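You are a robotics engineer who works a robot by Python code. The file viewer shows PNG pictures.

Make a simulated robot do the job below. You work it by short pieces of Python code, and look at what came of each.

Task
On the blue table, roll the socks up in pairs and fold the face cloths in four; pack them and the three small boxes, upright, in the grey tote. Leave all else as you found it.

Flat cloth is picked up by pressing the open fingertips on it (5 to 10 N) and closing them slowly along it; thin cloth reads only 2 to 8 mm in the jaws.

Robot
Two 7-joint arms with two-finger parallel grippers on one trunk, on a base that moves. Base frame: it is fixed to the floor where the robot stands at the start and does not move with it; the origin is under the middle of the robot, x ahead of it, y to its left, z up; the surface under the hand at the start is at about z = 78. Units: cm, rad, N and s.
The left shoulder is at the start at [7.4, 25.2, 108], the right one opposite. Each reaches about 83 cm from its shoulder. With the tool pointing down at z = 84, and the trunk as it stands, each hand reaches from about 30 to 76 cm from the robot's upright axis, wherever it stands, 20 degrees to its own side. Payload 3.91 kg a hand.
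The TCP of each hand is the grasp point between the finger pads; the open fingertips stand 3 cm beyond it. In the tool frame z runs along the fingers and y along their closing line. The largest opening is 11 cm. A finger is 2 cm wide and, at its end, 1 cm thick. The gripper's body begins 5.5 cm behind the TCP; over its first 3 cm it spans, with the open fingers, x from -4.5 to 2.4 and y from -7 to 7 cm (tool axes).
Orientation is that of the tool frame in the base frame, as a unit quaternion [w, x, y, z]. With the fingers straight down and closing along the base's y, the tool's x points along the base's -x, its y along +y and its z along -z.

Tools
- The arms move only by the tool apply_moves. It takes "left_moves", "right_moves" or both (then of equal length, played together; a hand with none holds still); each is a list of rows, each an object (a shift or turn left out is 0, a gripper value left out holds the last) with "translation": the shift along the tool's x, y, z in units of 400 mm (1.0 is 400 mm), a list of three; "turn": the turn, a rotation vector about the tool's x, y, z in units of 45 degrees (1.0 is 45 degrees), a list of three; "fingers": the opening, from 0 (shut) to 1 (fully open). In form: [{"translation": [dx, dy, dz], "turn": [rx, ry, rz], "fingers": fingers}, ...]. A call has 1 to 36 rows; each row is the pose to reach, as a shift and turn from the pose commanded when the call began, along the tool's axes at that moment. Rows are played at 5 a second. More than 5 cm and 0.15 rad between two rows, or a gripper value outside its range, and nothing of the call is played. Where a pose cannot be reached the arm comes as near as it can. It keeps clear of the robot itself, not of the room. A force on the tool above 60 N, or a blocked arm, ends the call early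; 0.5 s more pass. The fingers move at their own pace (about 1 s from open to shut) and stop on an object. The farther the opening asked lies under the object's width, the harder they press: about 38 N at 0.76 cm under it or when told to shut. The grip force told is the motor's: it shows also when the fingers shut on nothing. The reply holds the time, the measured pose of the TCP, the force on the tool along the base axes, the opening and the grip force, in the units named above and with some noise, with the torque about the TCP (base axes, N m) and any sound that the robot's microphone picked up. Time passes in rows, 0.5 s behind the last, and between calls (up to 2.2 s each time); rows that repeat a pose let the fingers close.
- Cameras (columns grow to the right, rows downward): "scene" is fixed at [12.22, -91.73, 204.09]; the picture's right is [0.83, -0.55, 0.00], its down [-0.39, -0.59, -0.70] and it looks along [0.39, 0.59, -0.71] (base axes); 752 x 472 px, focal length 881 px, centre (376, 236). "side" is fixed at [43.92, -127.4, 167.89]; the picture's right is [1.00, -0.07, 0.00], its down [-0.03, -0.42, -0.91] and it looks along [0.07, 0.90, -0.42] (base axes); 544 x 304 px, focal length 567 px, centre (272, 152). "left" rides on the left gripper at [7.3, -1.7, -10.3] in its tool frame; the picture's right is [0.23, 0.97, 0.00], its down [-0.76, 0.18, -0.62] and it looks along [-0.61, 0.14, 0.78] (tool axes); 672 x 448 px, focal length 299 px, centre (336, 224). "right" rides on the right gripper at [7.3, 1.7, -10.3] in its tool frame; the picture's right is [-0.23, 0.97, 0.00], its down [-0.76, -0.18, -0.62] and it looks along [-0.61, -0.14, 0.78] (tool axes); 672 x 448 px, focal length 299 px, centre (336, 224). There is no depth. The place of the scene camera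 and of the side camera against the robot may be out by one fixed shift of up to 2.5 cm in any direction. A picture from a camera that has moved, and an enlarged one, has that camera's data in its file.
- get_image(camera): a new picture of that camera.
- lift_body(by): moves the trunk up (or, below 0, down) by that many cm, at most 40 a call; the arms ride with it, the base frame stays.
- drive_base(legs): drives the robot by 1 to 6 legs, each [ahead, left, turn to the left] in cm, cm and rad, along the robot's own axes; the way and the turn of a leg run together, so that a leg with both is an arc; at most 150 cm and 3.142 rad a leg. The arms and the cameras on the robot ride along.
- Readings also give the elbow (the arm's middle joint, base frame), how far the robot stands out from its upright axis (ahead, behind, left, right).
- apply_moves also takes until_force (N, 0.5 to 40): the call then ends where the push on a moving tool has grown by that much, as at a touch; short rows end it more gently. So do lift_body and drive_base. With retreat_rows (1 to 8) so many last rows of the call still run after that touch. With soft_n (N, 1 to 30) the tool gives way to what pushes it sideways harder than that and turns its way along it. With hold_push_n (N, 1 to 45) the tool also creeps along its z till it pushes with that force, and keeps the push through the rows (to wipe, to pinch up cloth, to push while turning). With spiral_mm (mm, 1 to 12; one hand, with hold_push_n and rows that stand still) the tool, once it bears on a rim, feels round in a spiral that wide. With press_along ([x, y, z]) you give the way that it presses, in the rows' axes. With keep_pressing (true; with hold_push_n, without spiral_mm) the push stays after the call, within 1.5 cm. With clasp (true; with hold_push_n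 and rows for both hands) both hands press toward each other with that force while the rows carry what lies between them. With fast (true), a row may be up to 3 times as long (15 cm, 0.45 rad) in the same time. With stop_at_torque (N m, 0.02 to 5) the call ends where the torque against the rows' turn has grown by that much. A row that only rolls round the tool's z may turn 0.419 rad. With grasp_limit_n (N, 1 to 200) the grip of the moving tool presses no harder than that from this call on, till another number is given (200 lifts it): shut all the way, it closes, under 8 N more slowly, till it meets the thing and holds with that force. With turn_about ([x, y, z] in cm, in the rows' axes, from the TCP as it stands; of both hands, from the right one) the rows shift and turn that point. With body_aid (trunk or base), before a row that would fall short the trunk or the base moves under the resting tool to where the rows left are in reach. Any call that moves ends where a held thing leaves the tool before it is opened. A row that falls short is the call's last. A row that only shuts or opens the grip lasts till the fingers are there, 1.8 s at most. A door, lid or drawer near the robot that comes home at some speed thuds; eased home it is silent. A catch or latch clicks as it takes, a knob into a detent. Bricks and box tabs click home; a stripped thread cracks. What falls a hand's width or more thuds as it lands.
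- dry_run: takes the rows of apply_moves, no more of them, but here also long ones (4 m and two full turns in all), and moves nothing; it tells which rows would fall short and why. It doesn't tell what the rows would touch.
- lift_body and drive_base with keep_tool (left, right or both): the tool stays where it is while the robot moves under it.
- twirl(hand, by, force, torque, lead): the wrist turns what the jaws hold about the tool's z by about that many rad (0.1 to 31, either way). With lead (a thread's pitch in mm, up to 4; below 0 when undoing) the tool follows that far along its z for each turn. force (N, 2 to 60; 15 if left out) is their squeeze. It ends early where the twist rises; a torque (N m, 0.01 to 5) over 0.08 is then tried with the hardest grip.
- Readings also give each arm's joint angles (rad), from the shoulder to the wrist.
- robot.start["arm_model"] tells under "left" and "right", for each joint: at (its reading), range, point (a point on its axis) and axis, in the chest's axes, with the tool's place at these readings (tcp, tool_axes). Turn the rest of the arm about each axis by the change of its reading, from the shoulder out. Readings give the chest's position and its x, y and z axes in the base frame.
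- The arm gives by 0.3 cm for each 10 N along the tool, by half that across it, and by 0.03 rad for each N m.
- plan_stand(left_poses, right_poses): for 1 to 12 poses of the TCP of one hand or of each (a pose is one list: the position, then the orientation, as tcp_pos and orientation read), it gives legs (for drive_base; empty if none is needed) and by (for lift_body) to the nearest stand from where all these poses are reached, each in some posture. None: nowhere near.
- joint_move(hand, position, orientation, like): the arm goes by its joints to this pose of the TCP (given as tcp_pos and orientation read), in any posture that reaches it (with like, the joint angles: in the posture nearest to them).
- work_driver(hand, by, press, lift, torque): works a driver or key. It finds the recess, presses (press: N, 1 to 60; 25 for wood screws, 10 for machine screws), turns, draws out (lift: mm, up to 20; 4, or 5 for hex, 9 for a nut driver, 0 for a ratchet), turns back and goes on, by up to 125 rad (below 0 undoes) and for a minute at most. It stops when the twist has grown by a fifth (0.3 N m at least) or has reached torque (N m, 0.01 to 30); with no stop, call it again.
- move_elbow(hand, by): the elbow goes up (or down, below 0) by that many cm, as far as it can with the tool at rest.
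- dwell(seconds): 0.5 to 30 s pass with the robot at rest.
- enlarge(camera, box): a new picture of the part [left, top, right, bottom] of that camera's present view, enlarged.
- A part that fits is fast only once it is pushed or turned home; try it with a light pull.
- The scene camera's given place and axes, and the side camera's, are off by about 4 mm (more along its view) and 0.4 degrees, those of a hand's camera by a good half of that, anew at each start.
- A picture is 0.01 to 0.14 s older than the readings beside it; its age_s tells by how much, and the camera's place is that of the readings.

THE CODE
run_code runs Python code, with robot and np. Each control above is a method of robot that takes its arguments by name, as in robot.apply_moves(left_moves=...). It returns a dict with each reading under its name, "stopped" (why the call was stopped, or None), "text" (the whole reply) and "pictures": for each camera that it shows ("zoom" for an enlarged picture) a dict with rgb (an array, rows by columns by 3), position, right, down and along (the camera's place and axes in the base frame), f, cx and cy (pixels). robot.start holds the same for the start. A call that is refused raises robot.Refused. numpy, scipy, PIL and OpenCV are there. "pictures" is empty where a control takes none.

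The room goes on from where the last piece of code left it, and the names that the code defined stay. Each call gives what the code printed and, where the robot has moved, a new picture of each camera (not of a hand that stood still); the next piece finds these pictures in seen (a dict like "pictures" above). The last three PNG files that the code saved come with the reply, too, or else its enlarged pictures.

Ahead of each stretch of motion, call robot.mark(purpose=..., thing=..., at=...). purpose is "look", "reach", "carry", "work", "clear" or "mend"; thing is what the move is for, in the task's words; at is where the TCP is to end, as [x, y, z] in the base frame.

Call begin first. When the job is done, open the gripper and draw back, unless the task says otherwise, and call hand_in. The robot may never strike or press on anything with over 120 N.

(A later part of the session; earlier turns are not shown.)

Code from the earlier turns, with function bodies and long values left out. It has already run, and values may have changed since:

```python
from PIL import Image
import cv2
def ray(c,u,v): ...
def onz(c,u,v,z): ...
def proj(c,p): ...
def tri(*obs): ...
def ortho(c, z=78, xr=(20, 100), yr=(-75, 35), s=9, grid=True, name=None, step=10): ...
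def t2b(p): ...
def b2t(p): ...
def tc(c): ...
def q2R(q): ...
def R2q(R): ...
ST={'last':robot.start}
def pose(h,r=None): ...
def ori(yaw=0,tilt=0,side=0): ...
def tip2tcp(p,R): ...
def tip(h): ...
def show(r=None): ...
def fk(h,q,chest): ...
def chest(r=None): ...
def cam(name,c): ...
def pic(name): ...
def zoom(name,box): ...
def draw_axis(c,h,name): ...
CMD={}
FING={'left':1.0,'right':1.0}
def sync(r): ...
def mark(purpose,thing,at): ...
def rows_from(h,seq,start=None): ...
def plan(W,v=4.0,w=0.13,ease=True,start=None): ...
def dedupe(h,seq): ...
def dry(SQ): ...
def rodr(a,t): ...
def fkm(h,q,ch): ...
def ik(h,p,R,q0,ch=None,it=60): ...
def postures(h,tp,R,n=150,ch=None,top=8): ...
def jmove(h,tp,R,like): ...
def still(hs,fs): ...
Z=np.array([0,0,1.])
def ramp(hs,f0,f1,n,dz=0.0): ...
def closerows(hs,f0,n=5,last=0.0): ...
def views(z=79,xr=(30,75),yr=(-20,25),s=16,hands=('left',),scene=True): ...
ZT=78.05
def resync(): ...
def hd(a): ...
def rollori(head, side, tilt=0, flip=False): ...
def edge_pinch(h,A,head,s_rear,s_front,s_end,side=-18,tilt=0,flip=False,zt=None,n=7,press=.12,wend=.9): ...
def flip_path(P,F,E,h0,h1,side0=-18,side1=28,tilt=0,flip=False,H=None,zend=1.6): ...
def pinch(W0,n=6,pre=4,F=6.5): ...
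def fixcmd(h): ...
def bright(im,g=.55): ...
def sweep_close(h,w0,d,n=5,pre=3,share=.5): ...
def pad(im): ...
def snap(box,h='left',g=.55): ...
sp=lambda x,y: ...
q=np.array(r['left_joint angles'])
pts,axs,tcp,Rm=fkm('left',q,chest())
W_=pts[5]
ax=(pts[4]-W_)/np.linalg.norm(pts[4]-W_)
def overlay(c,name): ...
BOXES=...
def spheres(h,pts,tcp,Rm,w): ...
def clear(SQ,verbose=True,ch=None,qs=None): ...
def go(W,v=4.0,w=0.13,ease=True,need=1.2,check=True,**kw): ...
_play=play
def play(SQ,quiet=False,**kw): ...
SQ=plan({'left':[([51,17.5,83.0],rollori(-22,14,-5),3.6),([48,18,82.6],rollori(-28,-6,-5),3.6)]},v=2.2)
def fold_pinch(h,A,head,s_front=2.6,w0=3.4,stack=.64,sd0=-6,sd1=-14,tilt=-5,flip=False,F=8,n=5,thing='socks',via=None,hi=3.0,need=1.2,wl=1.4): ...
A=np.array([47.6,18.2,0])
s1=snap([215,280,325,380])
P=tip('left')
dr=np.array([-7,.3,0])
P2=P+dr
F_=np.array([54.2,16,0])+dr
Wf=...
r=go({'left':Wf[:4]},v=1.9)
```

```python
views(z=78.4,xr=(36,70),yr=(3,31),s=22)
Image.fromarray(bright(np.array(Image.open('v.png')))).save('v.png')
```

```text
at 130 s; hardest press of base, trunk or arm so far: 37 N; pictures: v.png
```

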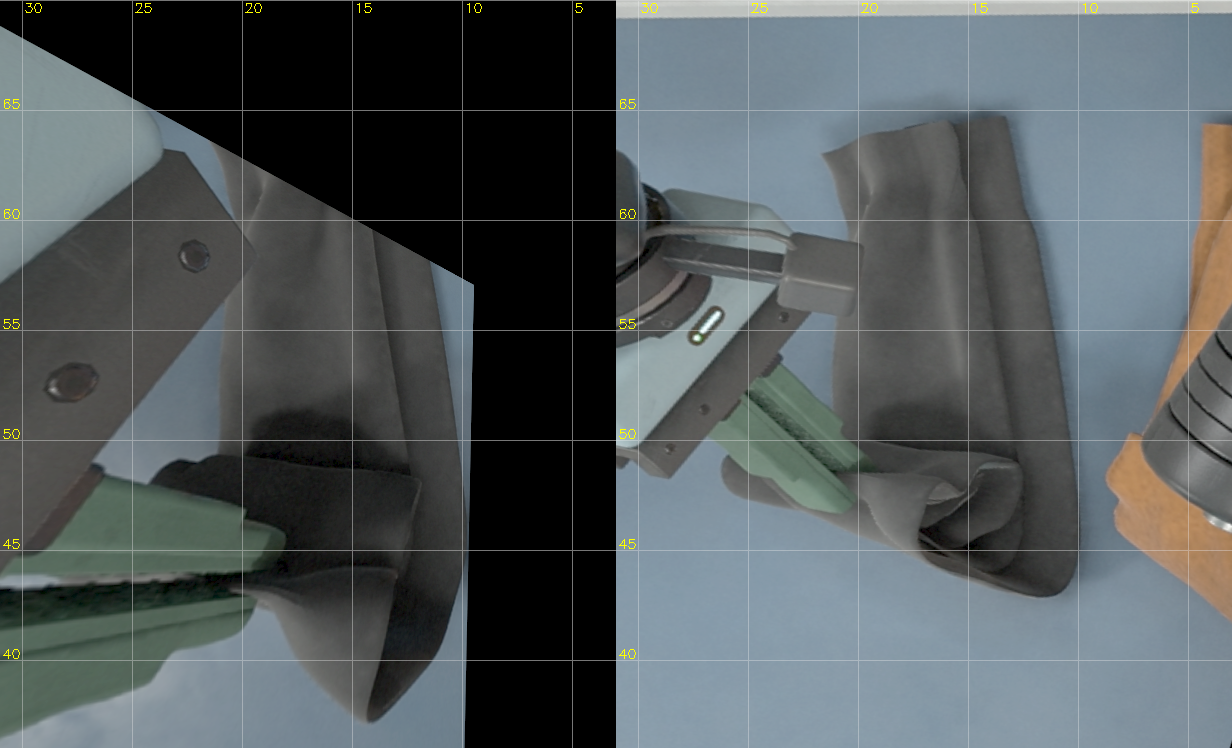

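```python
resync()
E=np.array([52.0,15.9,ZT+2.5]);R1=rollori(2,38,-5);e=hd(2)
r=go({'left':[(np.array([50.4,15.9,ZT+4.5]),rollori(-4,37,-5),0),(E,R1,0)]},v=1.6)
s1=snap([210,285,320,385])
mark('clear','black socks',[47,16,86])
r=go({'left':[(E+.4*e+.2*Z,R1,1.6),(E+1.4*e+1.4*Z,rollori(2,32,-5),2),(E-1.2*e+2.6*Z,rollori(0,14,-5),3),(E-5*e+3.3*Z,rollori(-3,-8,-5),3.8)]},v=2.2)
views(z=79.5,xr=(36,68),yr=(3,31),s=22)
Image.fromarray(bright(np.array(Image.open('v.png')))).save('v.png')
Image.fromarray(np.vstack([s1,snap([210,285,320,385])])).save('b.png')
```

```text
t 131.5 stopped None
left tip [51.99 15.9  80.55] w 0.45 gf 38.5 F [ 1.4 -0.6  0.2] elb [ 45.  39. 106.] q [ 2.09  0.23 -1.86  1.13 -0.89  1.64 -0.67]
  clearance (0.3, 'left', 2, 'fore', 'shelf', [58.0, 25.0, 105.0]) end q [ 2.46  0.44 -2.    2.11 -1.59  1.09  0.02]
Traceback (most recent call last):
  File "code49", line 7, in <module>
    r=go({'left':[(E+.4*e+.2*Z,R1,1.6),(E+1.4*e+1.4*Z,rollori(2,32,-5),2),(E-1.2*e+2.6*Z,rollori(0,14,-5),3),(E-5*e+3.3*Z,rollori(-3,-8,-5),3.8)]},v=2.2)
  File "code46", line 32, in go
    if c<need: clear(SQ);raise RuntimeError('too close')
                         ^^^^^^^^^^^^^^^^^^^^^^^^^^^^^^^
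RuntimeError: too close
at 132 s; hardest press of base, trunk or arm so far: 37 N; pictures: scene, left, side, 173_zoom.png
```

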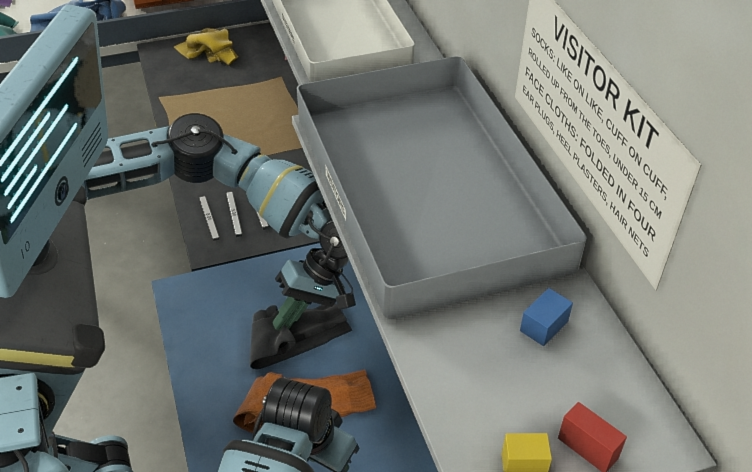

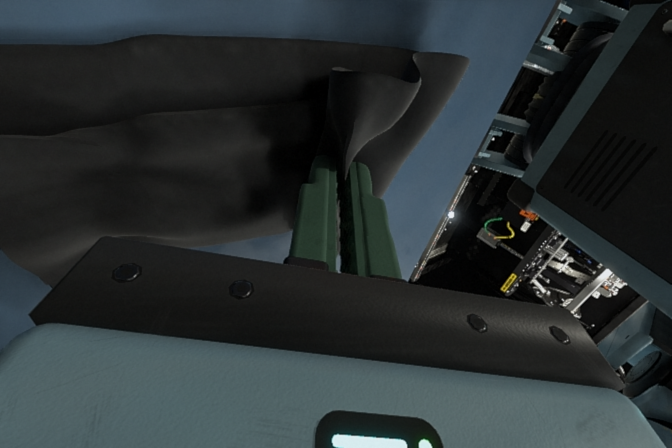

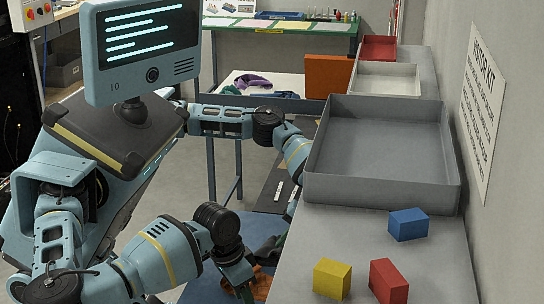

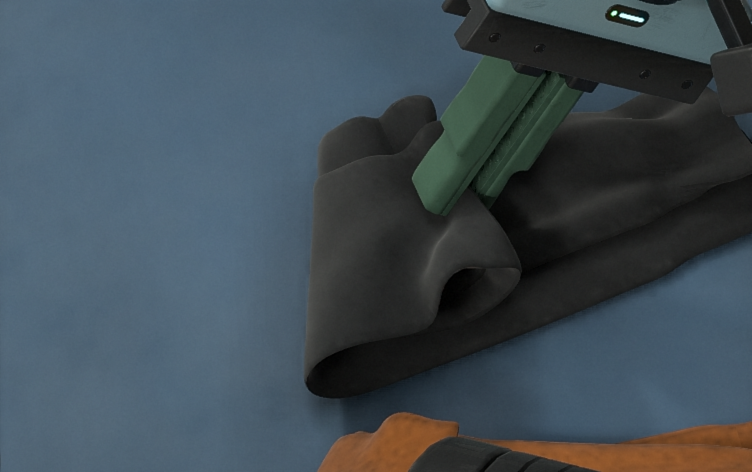

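```python
def trial(W,v=2.2): return clear(plan(W,v=v))
for tl,dz,sd in[(-5,.9,34),(-15,1.0,34),(-20,1.1,34),(10,1.0,34)]:
    W={'left':[(E+.3*e+.1*Z,rollori(2,38,(tl-5)/2),1.6),(E+.9*e+dz*Z,rollori(2,sd,tl),2),(E-1.8*e+1.9*Z,rollori(0,14,tl),3),(E-5*e+2.8*Z,rollori(-3,-8,-8),3.8)]}
    print(tl,trial(W))
```

```text
clearance (1.0, 'left', 2, 'fore', 'shelf', [57.0, 25.0, 104.0]) end q [ 2.43  0.48 -2.    2.13 -1.62  1.05  0.  ]
-5 1.0
  clearance (1.9, 'left', 2, 'fore', 'shelf', [56.0, 31.0, 103.0]) end q [ 2.43  0.48 -1.99  2.13 -1.62  1.05  0.  ]
-15 1.9
  clearance (2.6, 'left', 3, 'fore', 'shelf', [57.0, 30.0, 102.0]) end q [ 2.42  0.48 -1.99  2.13 -1.63  1.06  0.  ]
-20 2.6
  clearance (0.6, 'left', 3, 'fore', 'shelf', [56.0, 22.0, 105.0]) end q [ 2.43  0.48 -2.    2.13 -1.62  1.05  0.  ]
10 0.6
at 132 s; hardest press of base, trunk or arm so far: 37 N; pictures: none, as the robot has not moved
```

```python
tl=-20
mark('clear','black socks',[47,16,86])
r=go({'left':[(E+.3*e+.1*Z,rollori(2,38,-12),1.6),(E+1.0*e+1.2*Z,rollori(2,34,tl),2),(E-1.6*e+2.2*Z,rollori(0,14,tl),3),(E-5*e+2.8*Z,rollori(-3,-8,-8),3.8)]},v=2.2)
views(z=79.5,xr=(36,68),yr=(3,31),s=22)
Image.fromarray(bright(np.array(Image.open('v.png')))).save('v.png')
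Image.fromarray(snap([210,285,320,385])).save('b.png')
```

```text
t 134.6 stopped None
left tip [47.01 15.75 83.33] w 3.78 gf 0.0 F [-0.4 -0.2  0.1] elb [ 41.  48. 115.] q [ 2.4   0.49 -1.97  2.13 -1.64  1.08  0.01]
at 135 s; hardest press of base, trunk or arm so far: 37 N; pictures: scene, left, side, v.png, b.png
```

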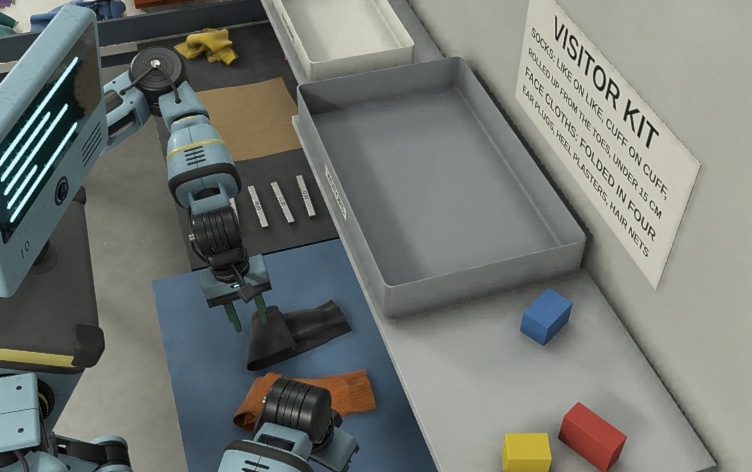

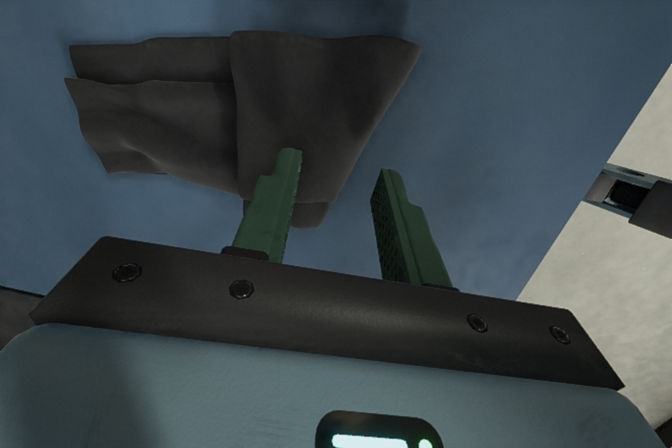

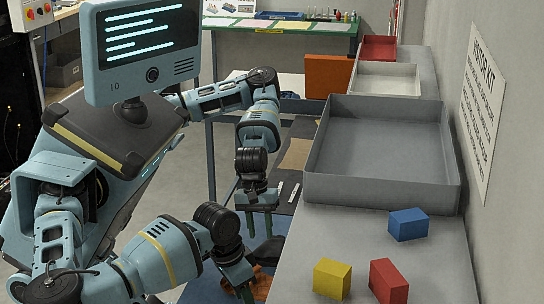

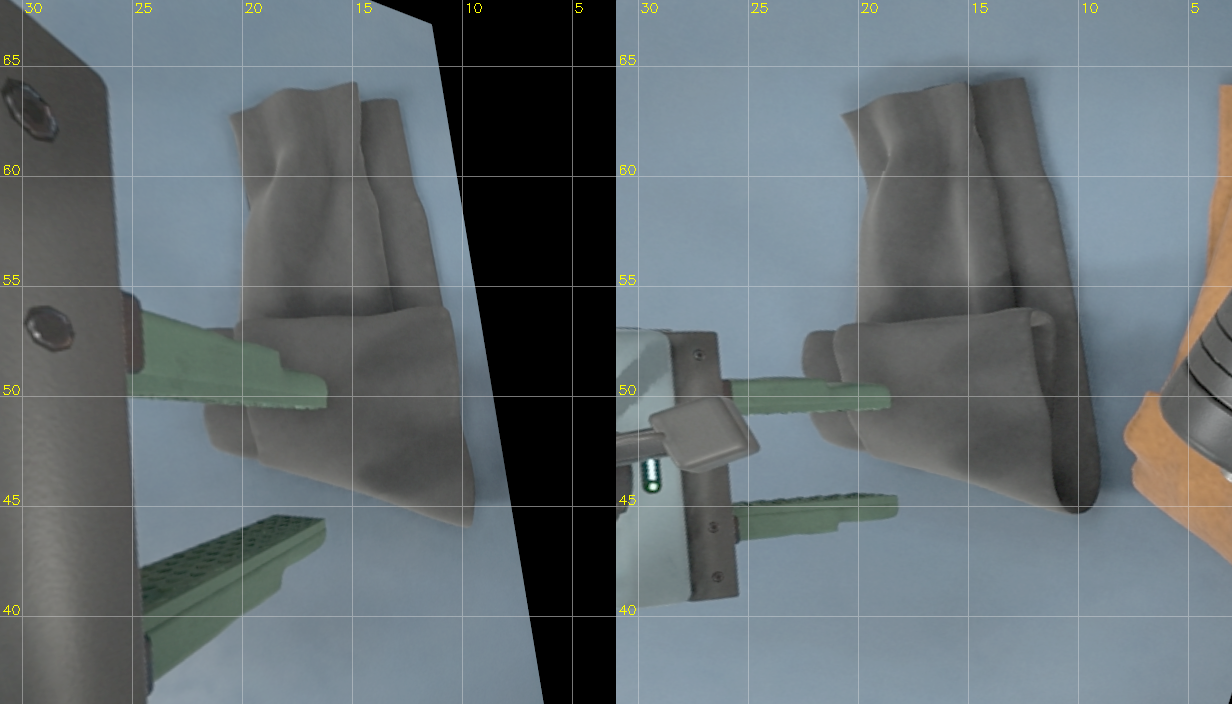

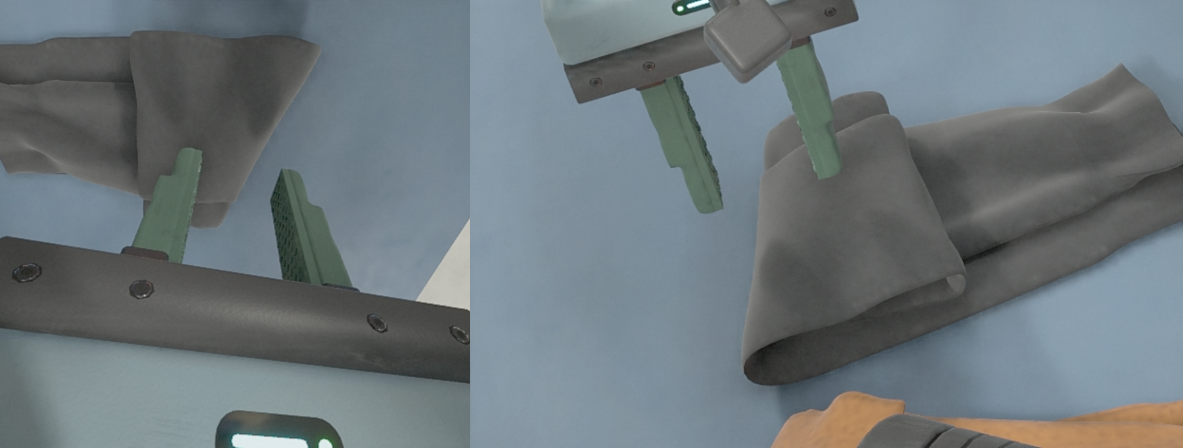

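```python
A=np.array([45.9,14.6,0])
r=fold_pinch('left',A,-10,s_front=3.0,w0=4.0,stack=1.25,sd0=-11,sd1=-17,tilt=-8,thing='black socks',hi=2.2,wl=1.6)
s1=snap([210,285,320,385])
P=tip('left');dr=np.array([-7,1.0,0]);P2=P+dr
F_=np.array([54.6,14.4,0])+dr
Wf=[(P+dr*.55+.7*Z,rollori(-8,-8,-8),0),(P2+2*Z,rollori(-6,0,-8),0),((P2*[1,1,0]+F_)/2+Z*(ZT+5.4),rollori(-3,18,-10),0),(F_+Z*(ZT+6.2),rollori(0,30,-14),0)]
mark('work','black socks',[55,16,83.5])
r=go({'left':Wf},v=1.9)
Image.fromarray(np.vstack([s1,snap([190,285,300,385])])).save('b.png')
views(z=78.4,xr=(34,66),yr=(3,31),s=20)
Image.fromarray(bright(np.array(Image.open('v.png')))).save('v.png')
```

```text
t 138.7 stopped None
left tip [48.37 14.   79.05] w 0.84 gf 33.3 F [-1.8  0.9  6.8] elb [ 43.  46. 112.] q [ 2.32  0.44 -2.04  2.14 -1.96  1.01  0.07]
t 142.0 stopped None
left tip [47.66 15.45 84.19] w 0.77 gf 31.4 F [ 1.1 -0.4 -0.3] elb [ 43.  47. 109.] q [ 2.19  0.46 -1.82  1.6  -0.92  1.37 -0.5 ]
at 144 s; hardest press of base, trunk or arm so far: 37 N; pictures: scene, left, side, b.png, v.png
```

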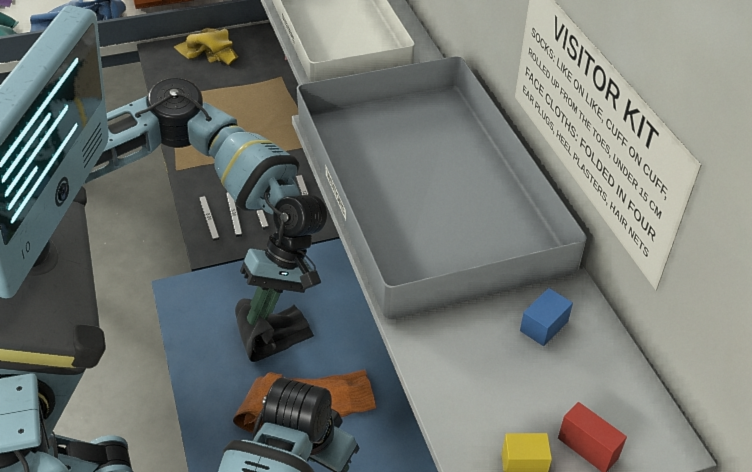

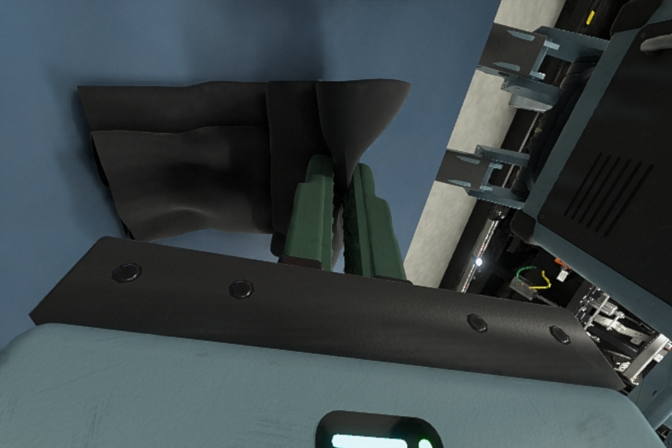

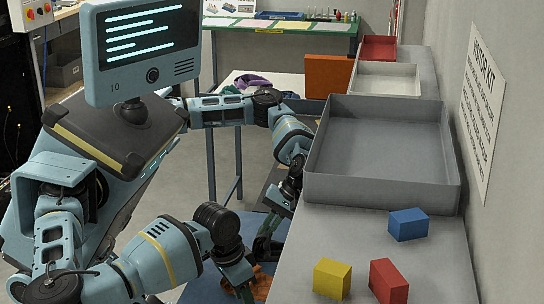

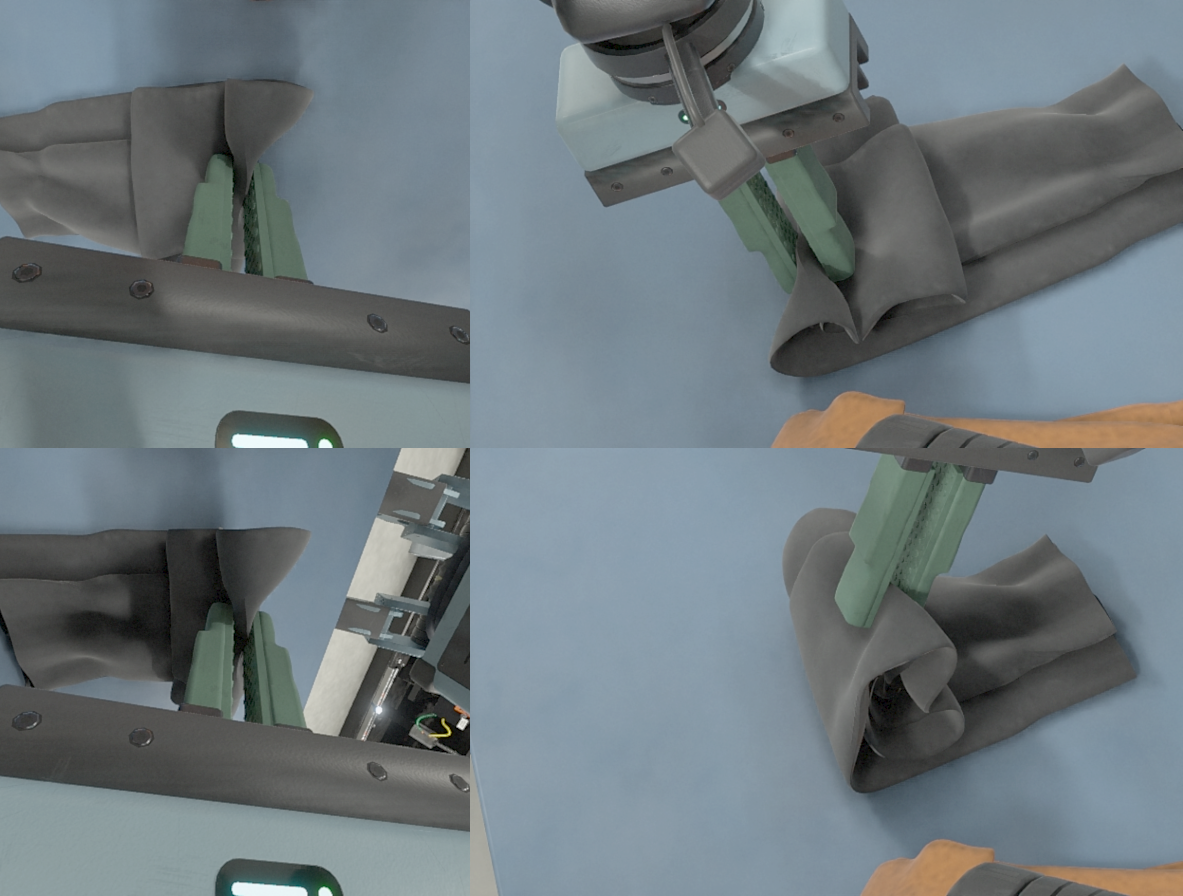

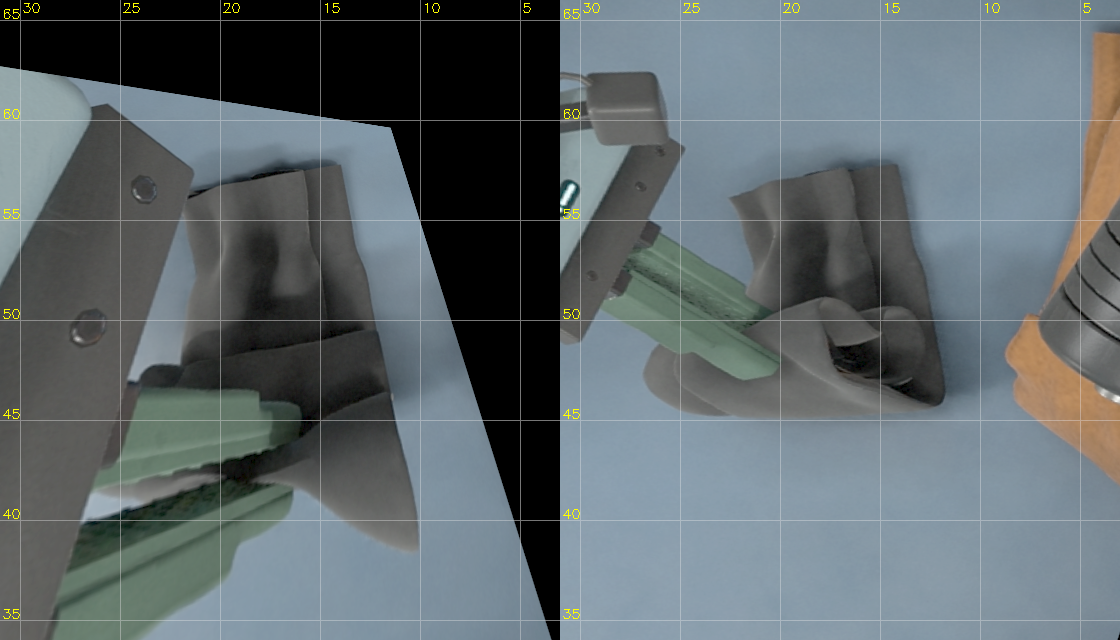

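```python
resync()
E=np.array([52.4,16.5,ZT+2.7]);e=hd(8)
r=go({'left':[(np.array([50.8,16.1,ZT+5.0]),rollori(5,36,-18),0),(E,rollori(8,38,-20),0)]},v=1.6)
s1=snap([210,285,320,385])
mark('clear','black socks',[51,17,88])
r=go({'left':[(E+.3*e+.1*Z,rollori(8,38,-22),2),(E+1.0*e+1.3*Z,rollori(8,33,-24),2.6),(E-1.0*e+2.6*Z,rollori(8,12,-20),5),(E-1.8*e+3.6*Z,rollori(8,-6,-10),9)]},v=2.2)
views(z=80,xr=(38,64),yr=(4,30),s=24)
Image.fromarray(bright(np.array(Image.open('v.png')))).save('v.png')
Image.fromarray(np.vstack([s1,snap([210,285,320,385])])).save('b.png')
```

```text
t 146.0 stopped None
left tip [52.43 16.5  80.73] w 0.77 gf 30.6 F [ 1.4 -0.9  0.4] elb [ 43.  47. 105.] q [ 2.05  0.46 -1.78  1.32 -0.82  1.4  -0.6 ]
t 150.1 stopped None
left tip [50.69 16.22 84.32] w 9.03 gf 0.0 F [-0.2  0.   0.2] elb [ 41.  48. 116.] q [ 2.45  0.49 -2.    2.01 -1.53  1.04  0.04]
at 150 s; hardest press of base, trunk or arm so far: 37 N; pictures: scene, left, side, v.png, b.png
```

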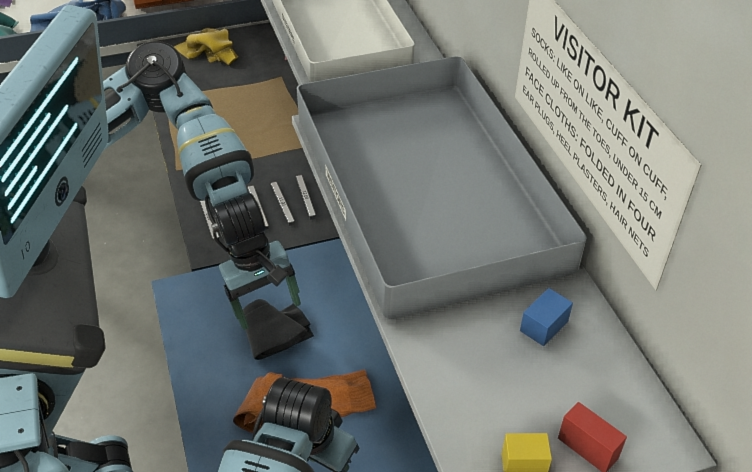

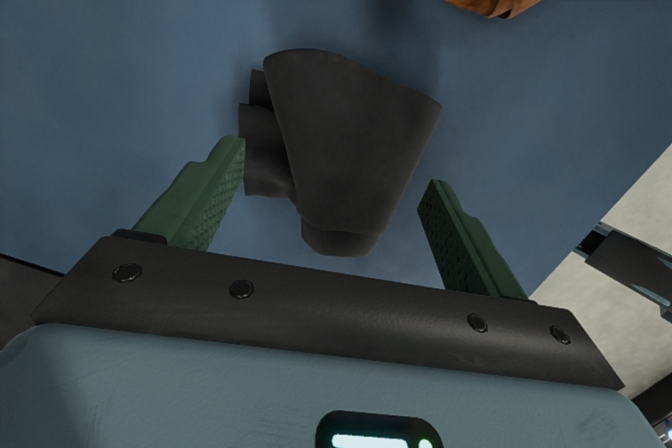

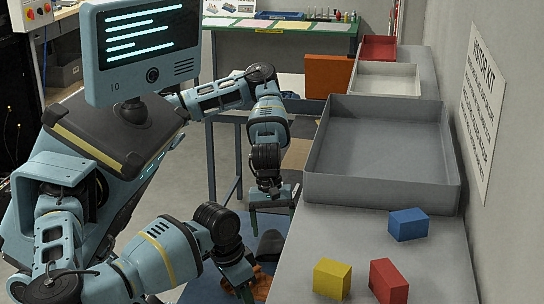

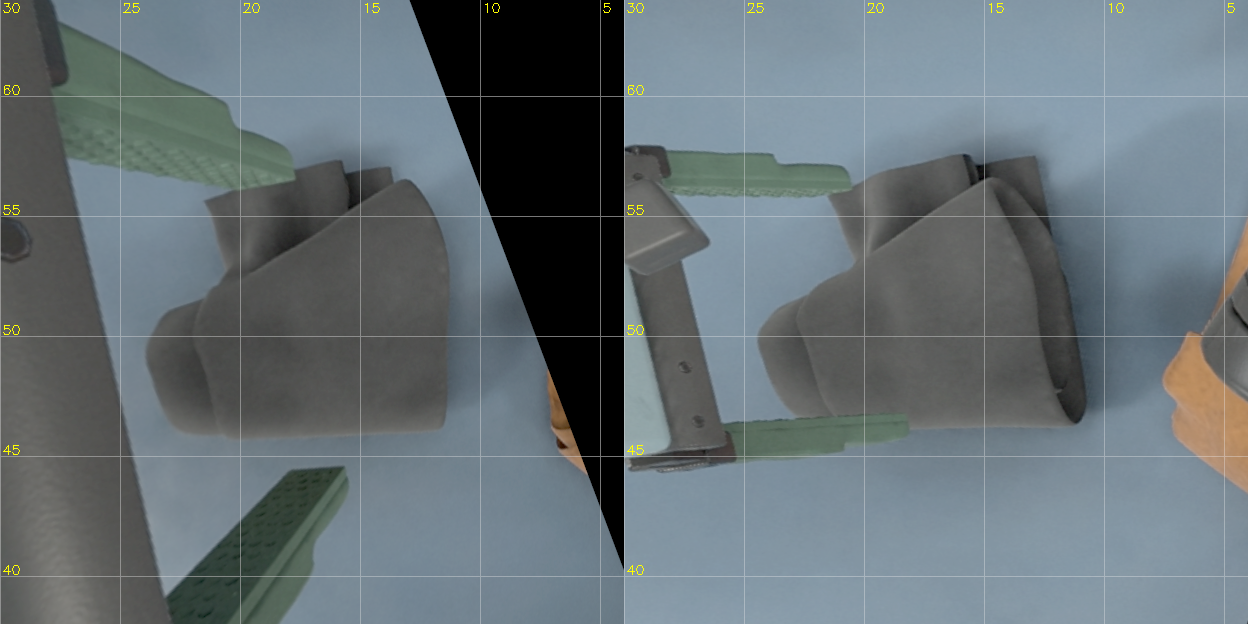

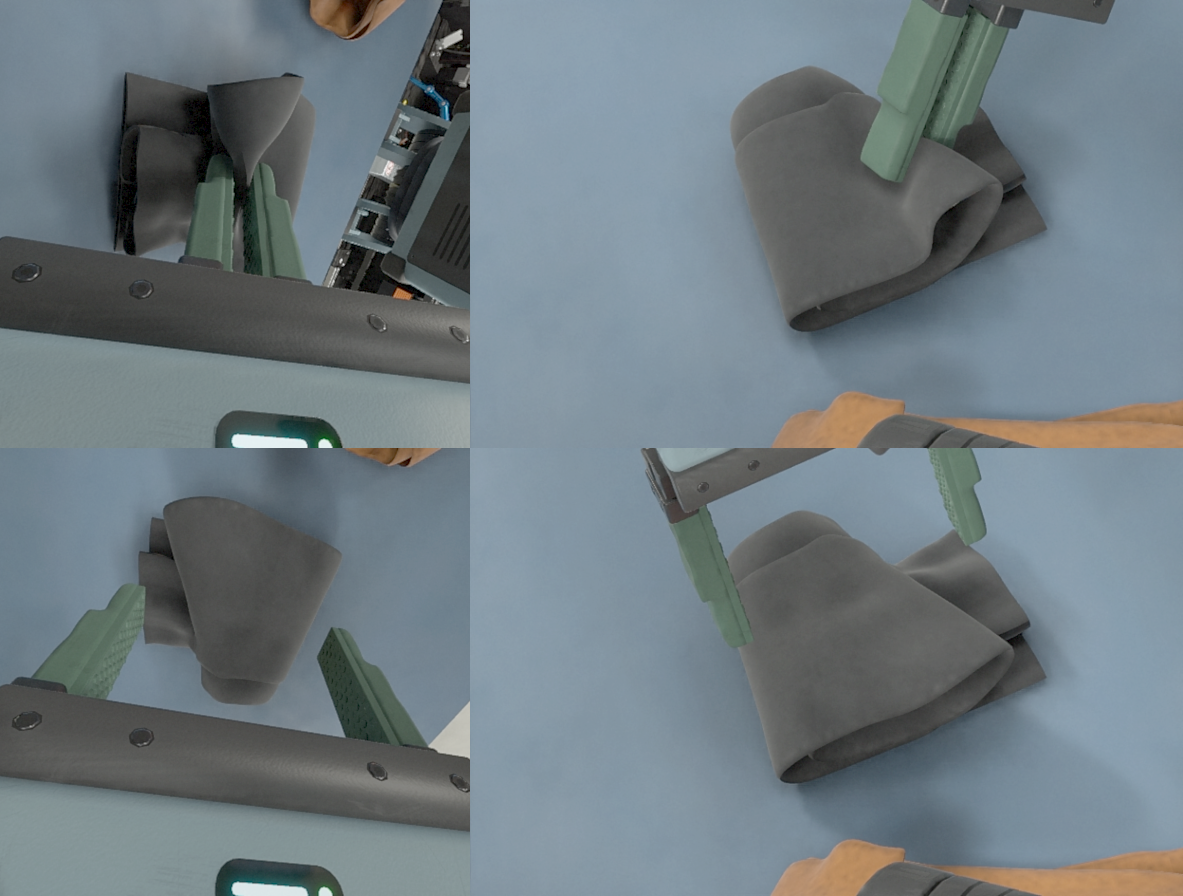

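```python
resync()
mark('mend','orange socks',[48,1,89])
r=go({'left':[([49.5,10,86],rollori(-8,-3,-8),5),([48,1.2,85.5],rollori(-22,0,-5),3.5)]},v=3)
views(z=80,xr=(36,68),yr=(-10,16),s=24)
a=zoom('left',[150,0,480,220]);Image.fromarray(np.hstack([a['rgb'],cv2.resize(zoom('right',[480,10,672,200])['rgb'],(672,448))])).save('b.png')
```

```text
t 151.9 stopped None
left tip [47.89  1.25 85.44] w 3.6 gf 0.0 F [-0.2  0.2  0.2] elb [ 44.  32. 115.] q [ 2.37  0.02 -1.85  1.6  -1.28  1.23 -0.46]
at 152 s; hardest press of base, trunk or arm so far: 37 N; pictures: scene, left, side, v.png, b.png
```

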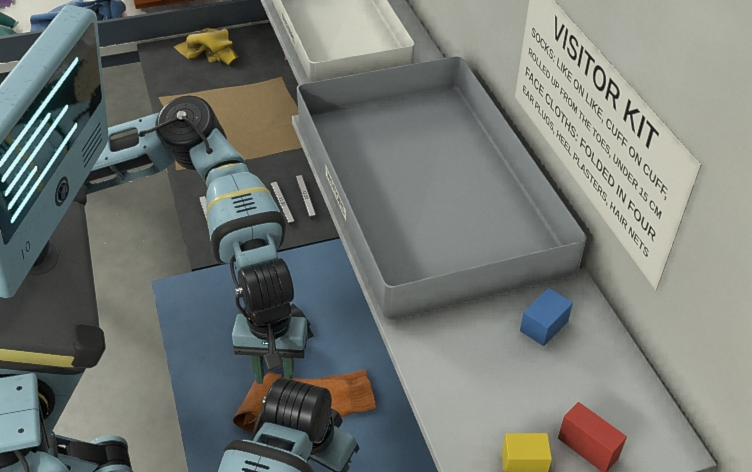

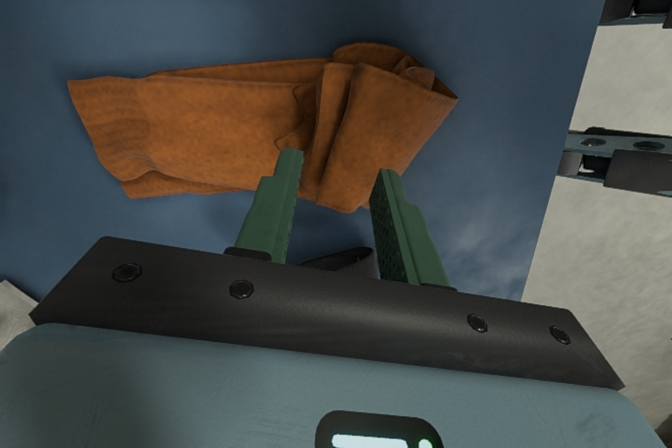

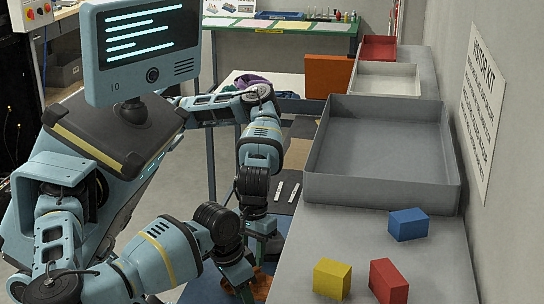

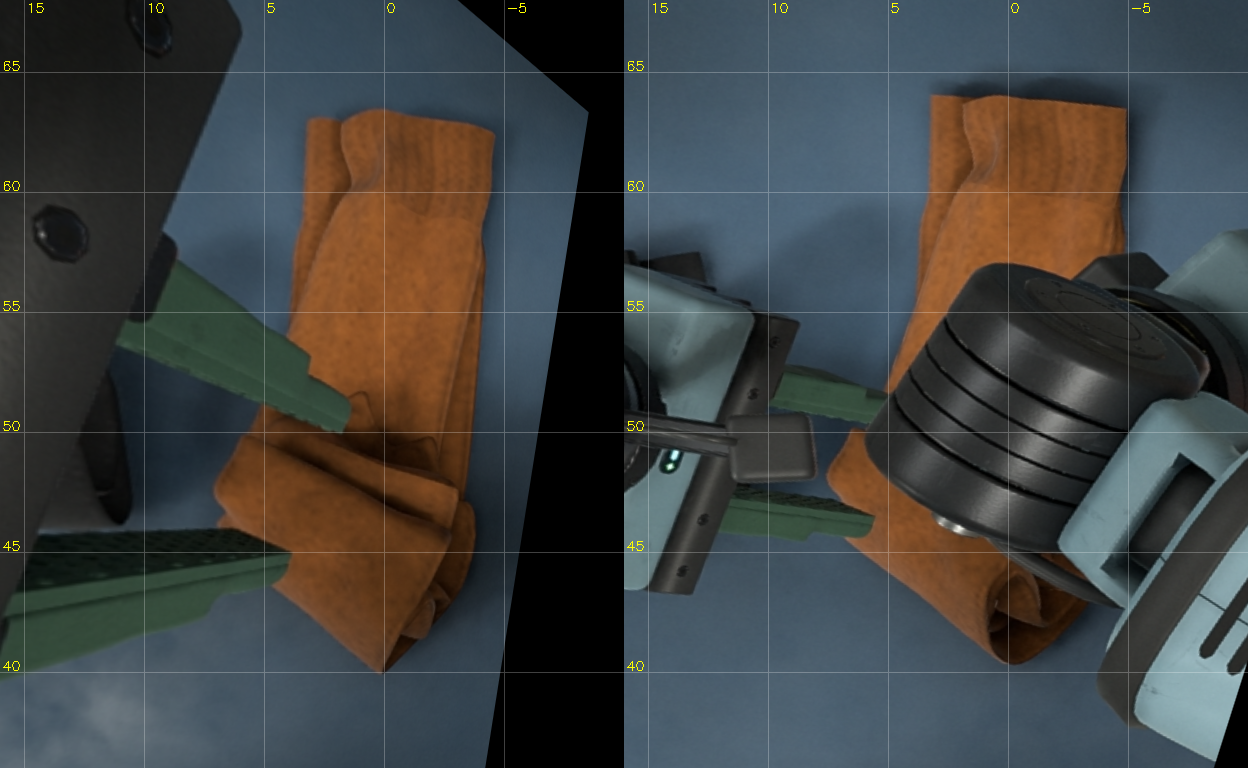

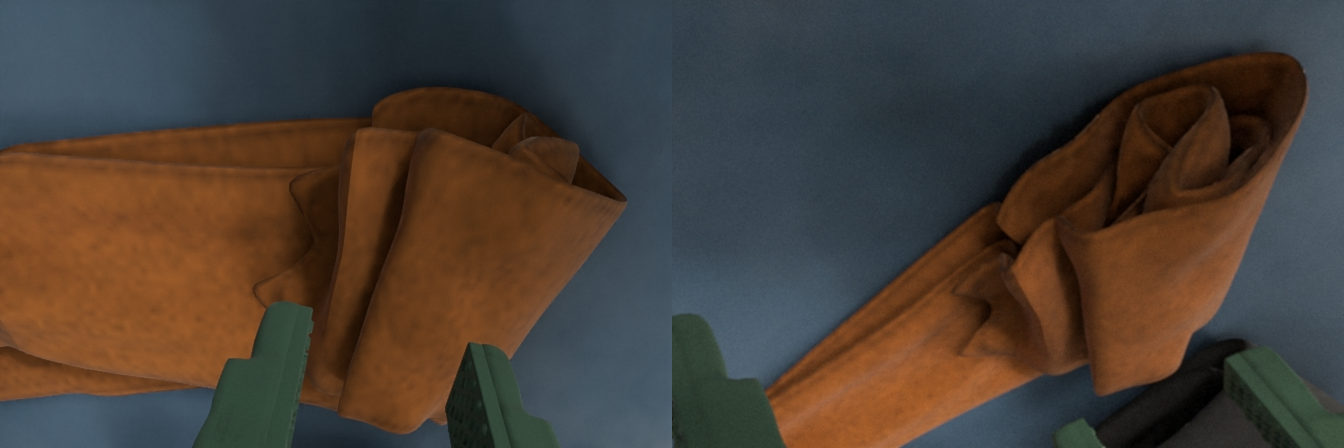

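```python
resync()
Rp=rollori(-20,0,-5);c=np.array([48.9,1.0,79.05])
r=go({'left':[(c+2.5*Z,Rp,2.4),(c,Rp,2.4)]},v=2.2)
p,R=CMD['left'];r=play({'left':[(p+[.05,0,0],R,1.4),(p,R,0),(p+[.05,0,0],R,0),(p,R,0)]})
s1=pic('left')['rgb']
r=go({'left':[(c+[-1.5,1,3.5],rollori(-27,5,-5),0),(c+[-6,6,6.5],rollori(-42,15,-5),0)]},v=2.2)
Image.fromarray(np.hstack([s1,pic('right')['rgb']])).save('b.png')
```

```text
t 153.2 stopped None
left tip [48.95  0.92 79.11] w 2.45 gf 0.1 F [-0.4 -0.3  3.7] elb [ 45.  32. 111.] q [ 2.25 -0.01 -1.92  1.54 -1.37  1.14 -0.44]
t 159.7 stopped None
left tip [48.94  0.96 79.12] w 0.0 gf 29.2 F [-0.2  0.   2.2] elb [ 45.  32. 111.] q [ 2.26 -0.01 -1.93  1.54 -1.38  1.14 -0.43]
t 161.6 stopped None
left tip [42.89  7.01 85.5 ] w 0.0 gf 29.8 F [ 0.6 -0.  -0.1] elb [ 44.  34. 114.] q [ 2.33  0.08 -1.82  1.66 -1.13  1.44 -0.81]
at 162 s; hardest press of base, trunk or arm so far: 37 N; pictures: scene, left, side, b.png
```

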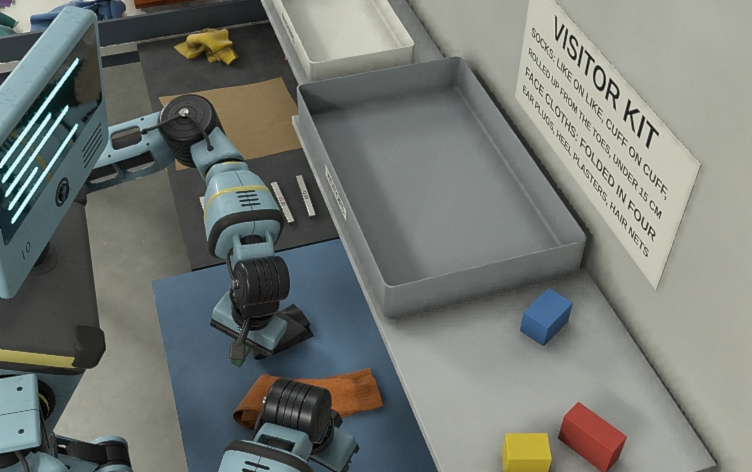

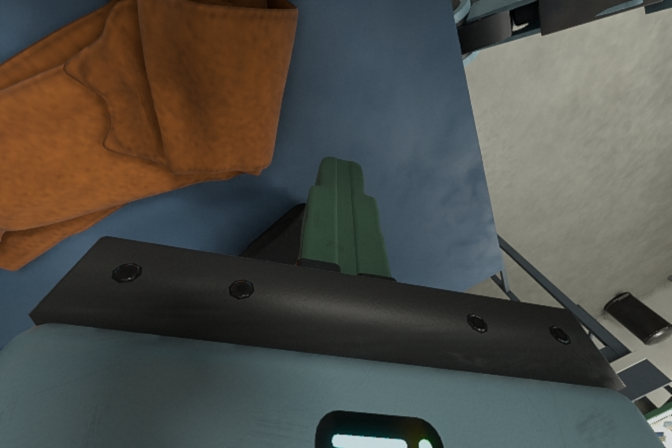

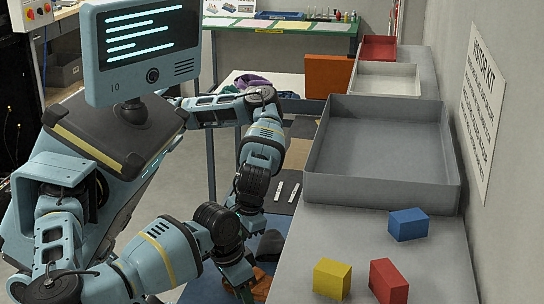

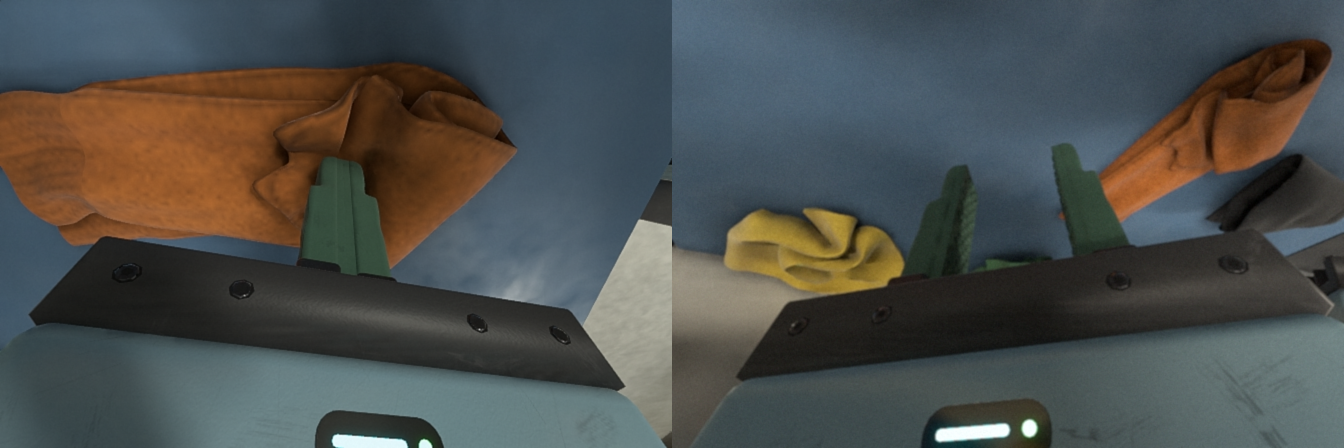

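```python
views(z=78.8,xr=(36,68),yr=(-10,16),s=24,hands=('left','right'),scene=False)
```

```text
at 162 s; hardest press of base, trunk or arm so far: 37 N; pictures: v.png
```

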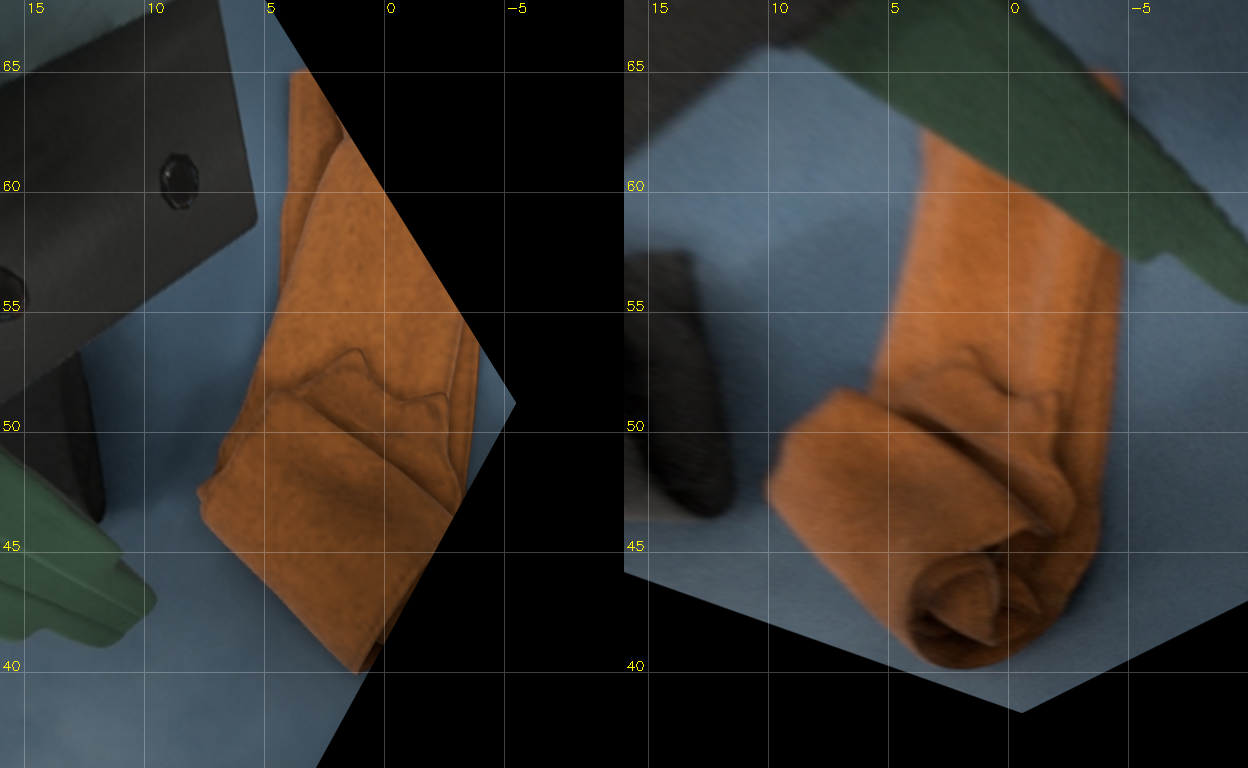

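```python
resync()
Rp=rollori(-30,5,-5);c=np.array([50.1,.6,79.0])
r=go({'left':[(c+[-1.5,1.2,4.5],Rp,3.0),(c+[.5,-.3,2.0],Rp,3.0),(c,Rp,3.0)]},v=2.6)
r=pinch({'left':3.0},n=5,pre=3,F=6);fixcmd('left')
s1=pic('left')['rgb']
if r['left_grip_width']>.12:
    r=go({'left':[(c+[-1.5,1,3.5],rollori(-34,8,-5),0),(c+[-6.5,6,7.5],rollori(-45,18,-5),0)]},v=2.2)
Image.fromarray(np.hstack([s1,pic('right')['rgb']])).save('b.png')
```

```text
t 163.3 stopped None
left tip [50.17  0.6  79.05] w 2.97 gf 0.1 F [ 0.2 -0.5  1.2] elb [ 44.  30. 110.] q [ 2.2  -0.06 -1.9   1.36 -1.28  1.26 -0.75]
t 166.8 stopped None
left tip [50.07  0.59 78.81] w 0.21 gf 38.0 F [-1.   0.3  5.5] elb [ 44.  30. 109.] q [ 2.2  -0.06 -1.9   1.36 -1.28  1.25 -0.74]
t 168.9 stopped None
left tip [43.52  6.53 86.4 ] w 0.21 gf 38.0 F [ 0.5 -0.3 -0.2] elb [ 44.  33. 113.] q [ 2.31  0.04 -1.8   1.57 -1.11  1.54 -0.88]
at 169 s; hardest press of base, trunk or arm so far: 37 N; pictures: scene, left, side, b.png
```

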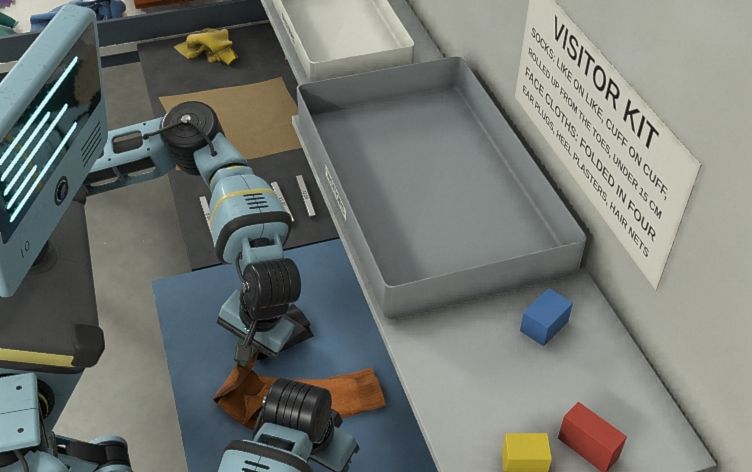

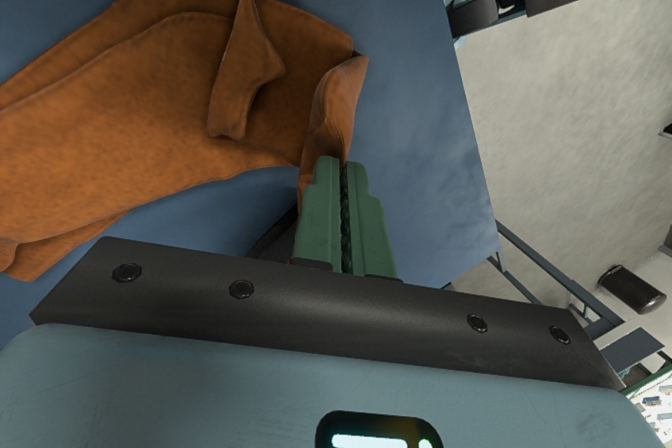

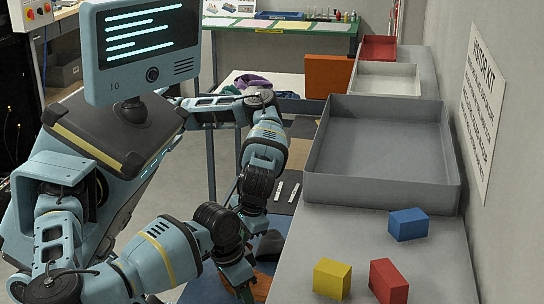

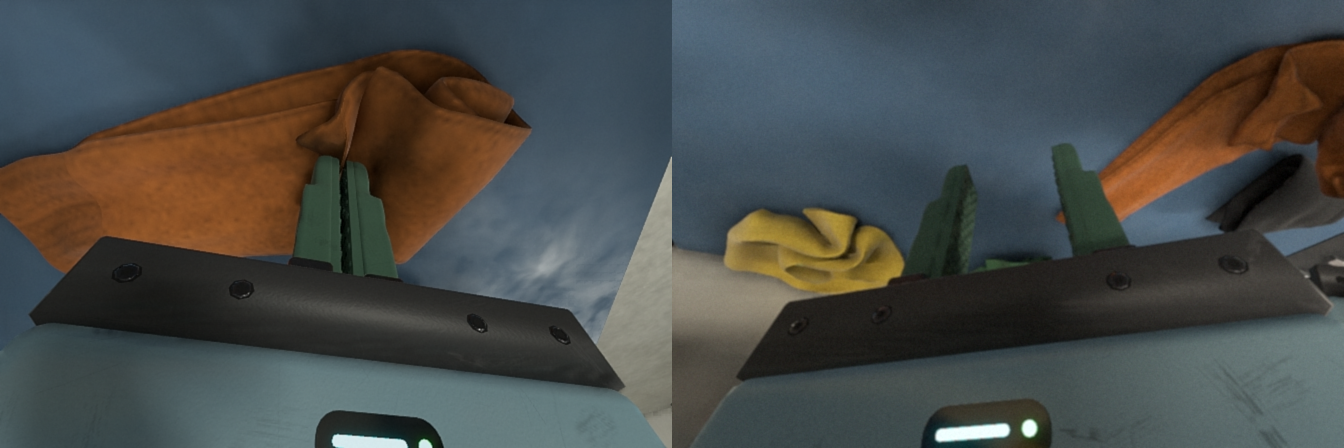

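```python
views(z=78.6,xr=(31,68),yr=(-10,22),s=20,hands=('left','right'))
a=zoom('scene',[200,340,330,440])
```

```text
at 169 s; hardest press of base, trunk or arm so far: 37 N; pictures: v.png
```

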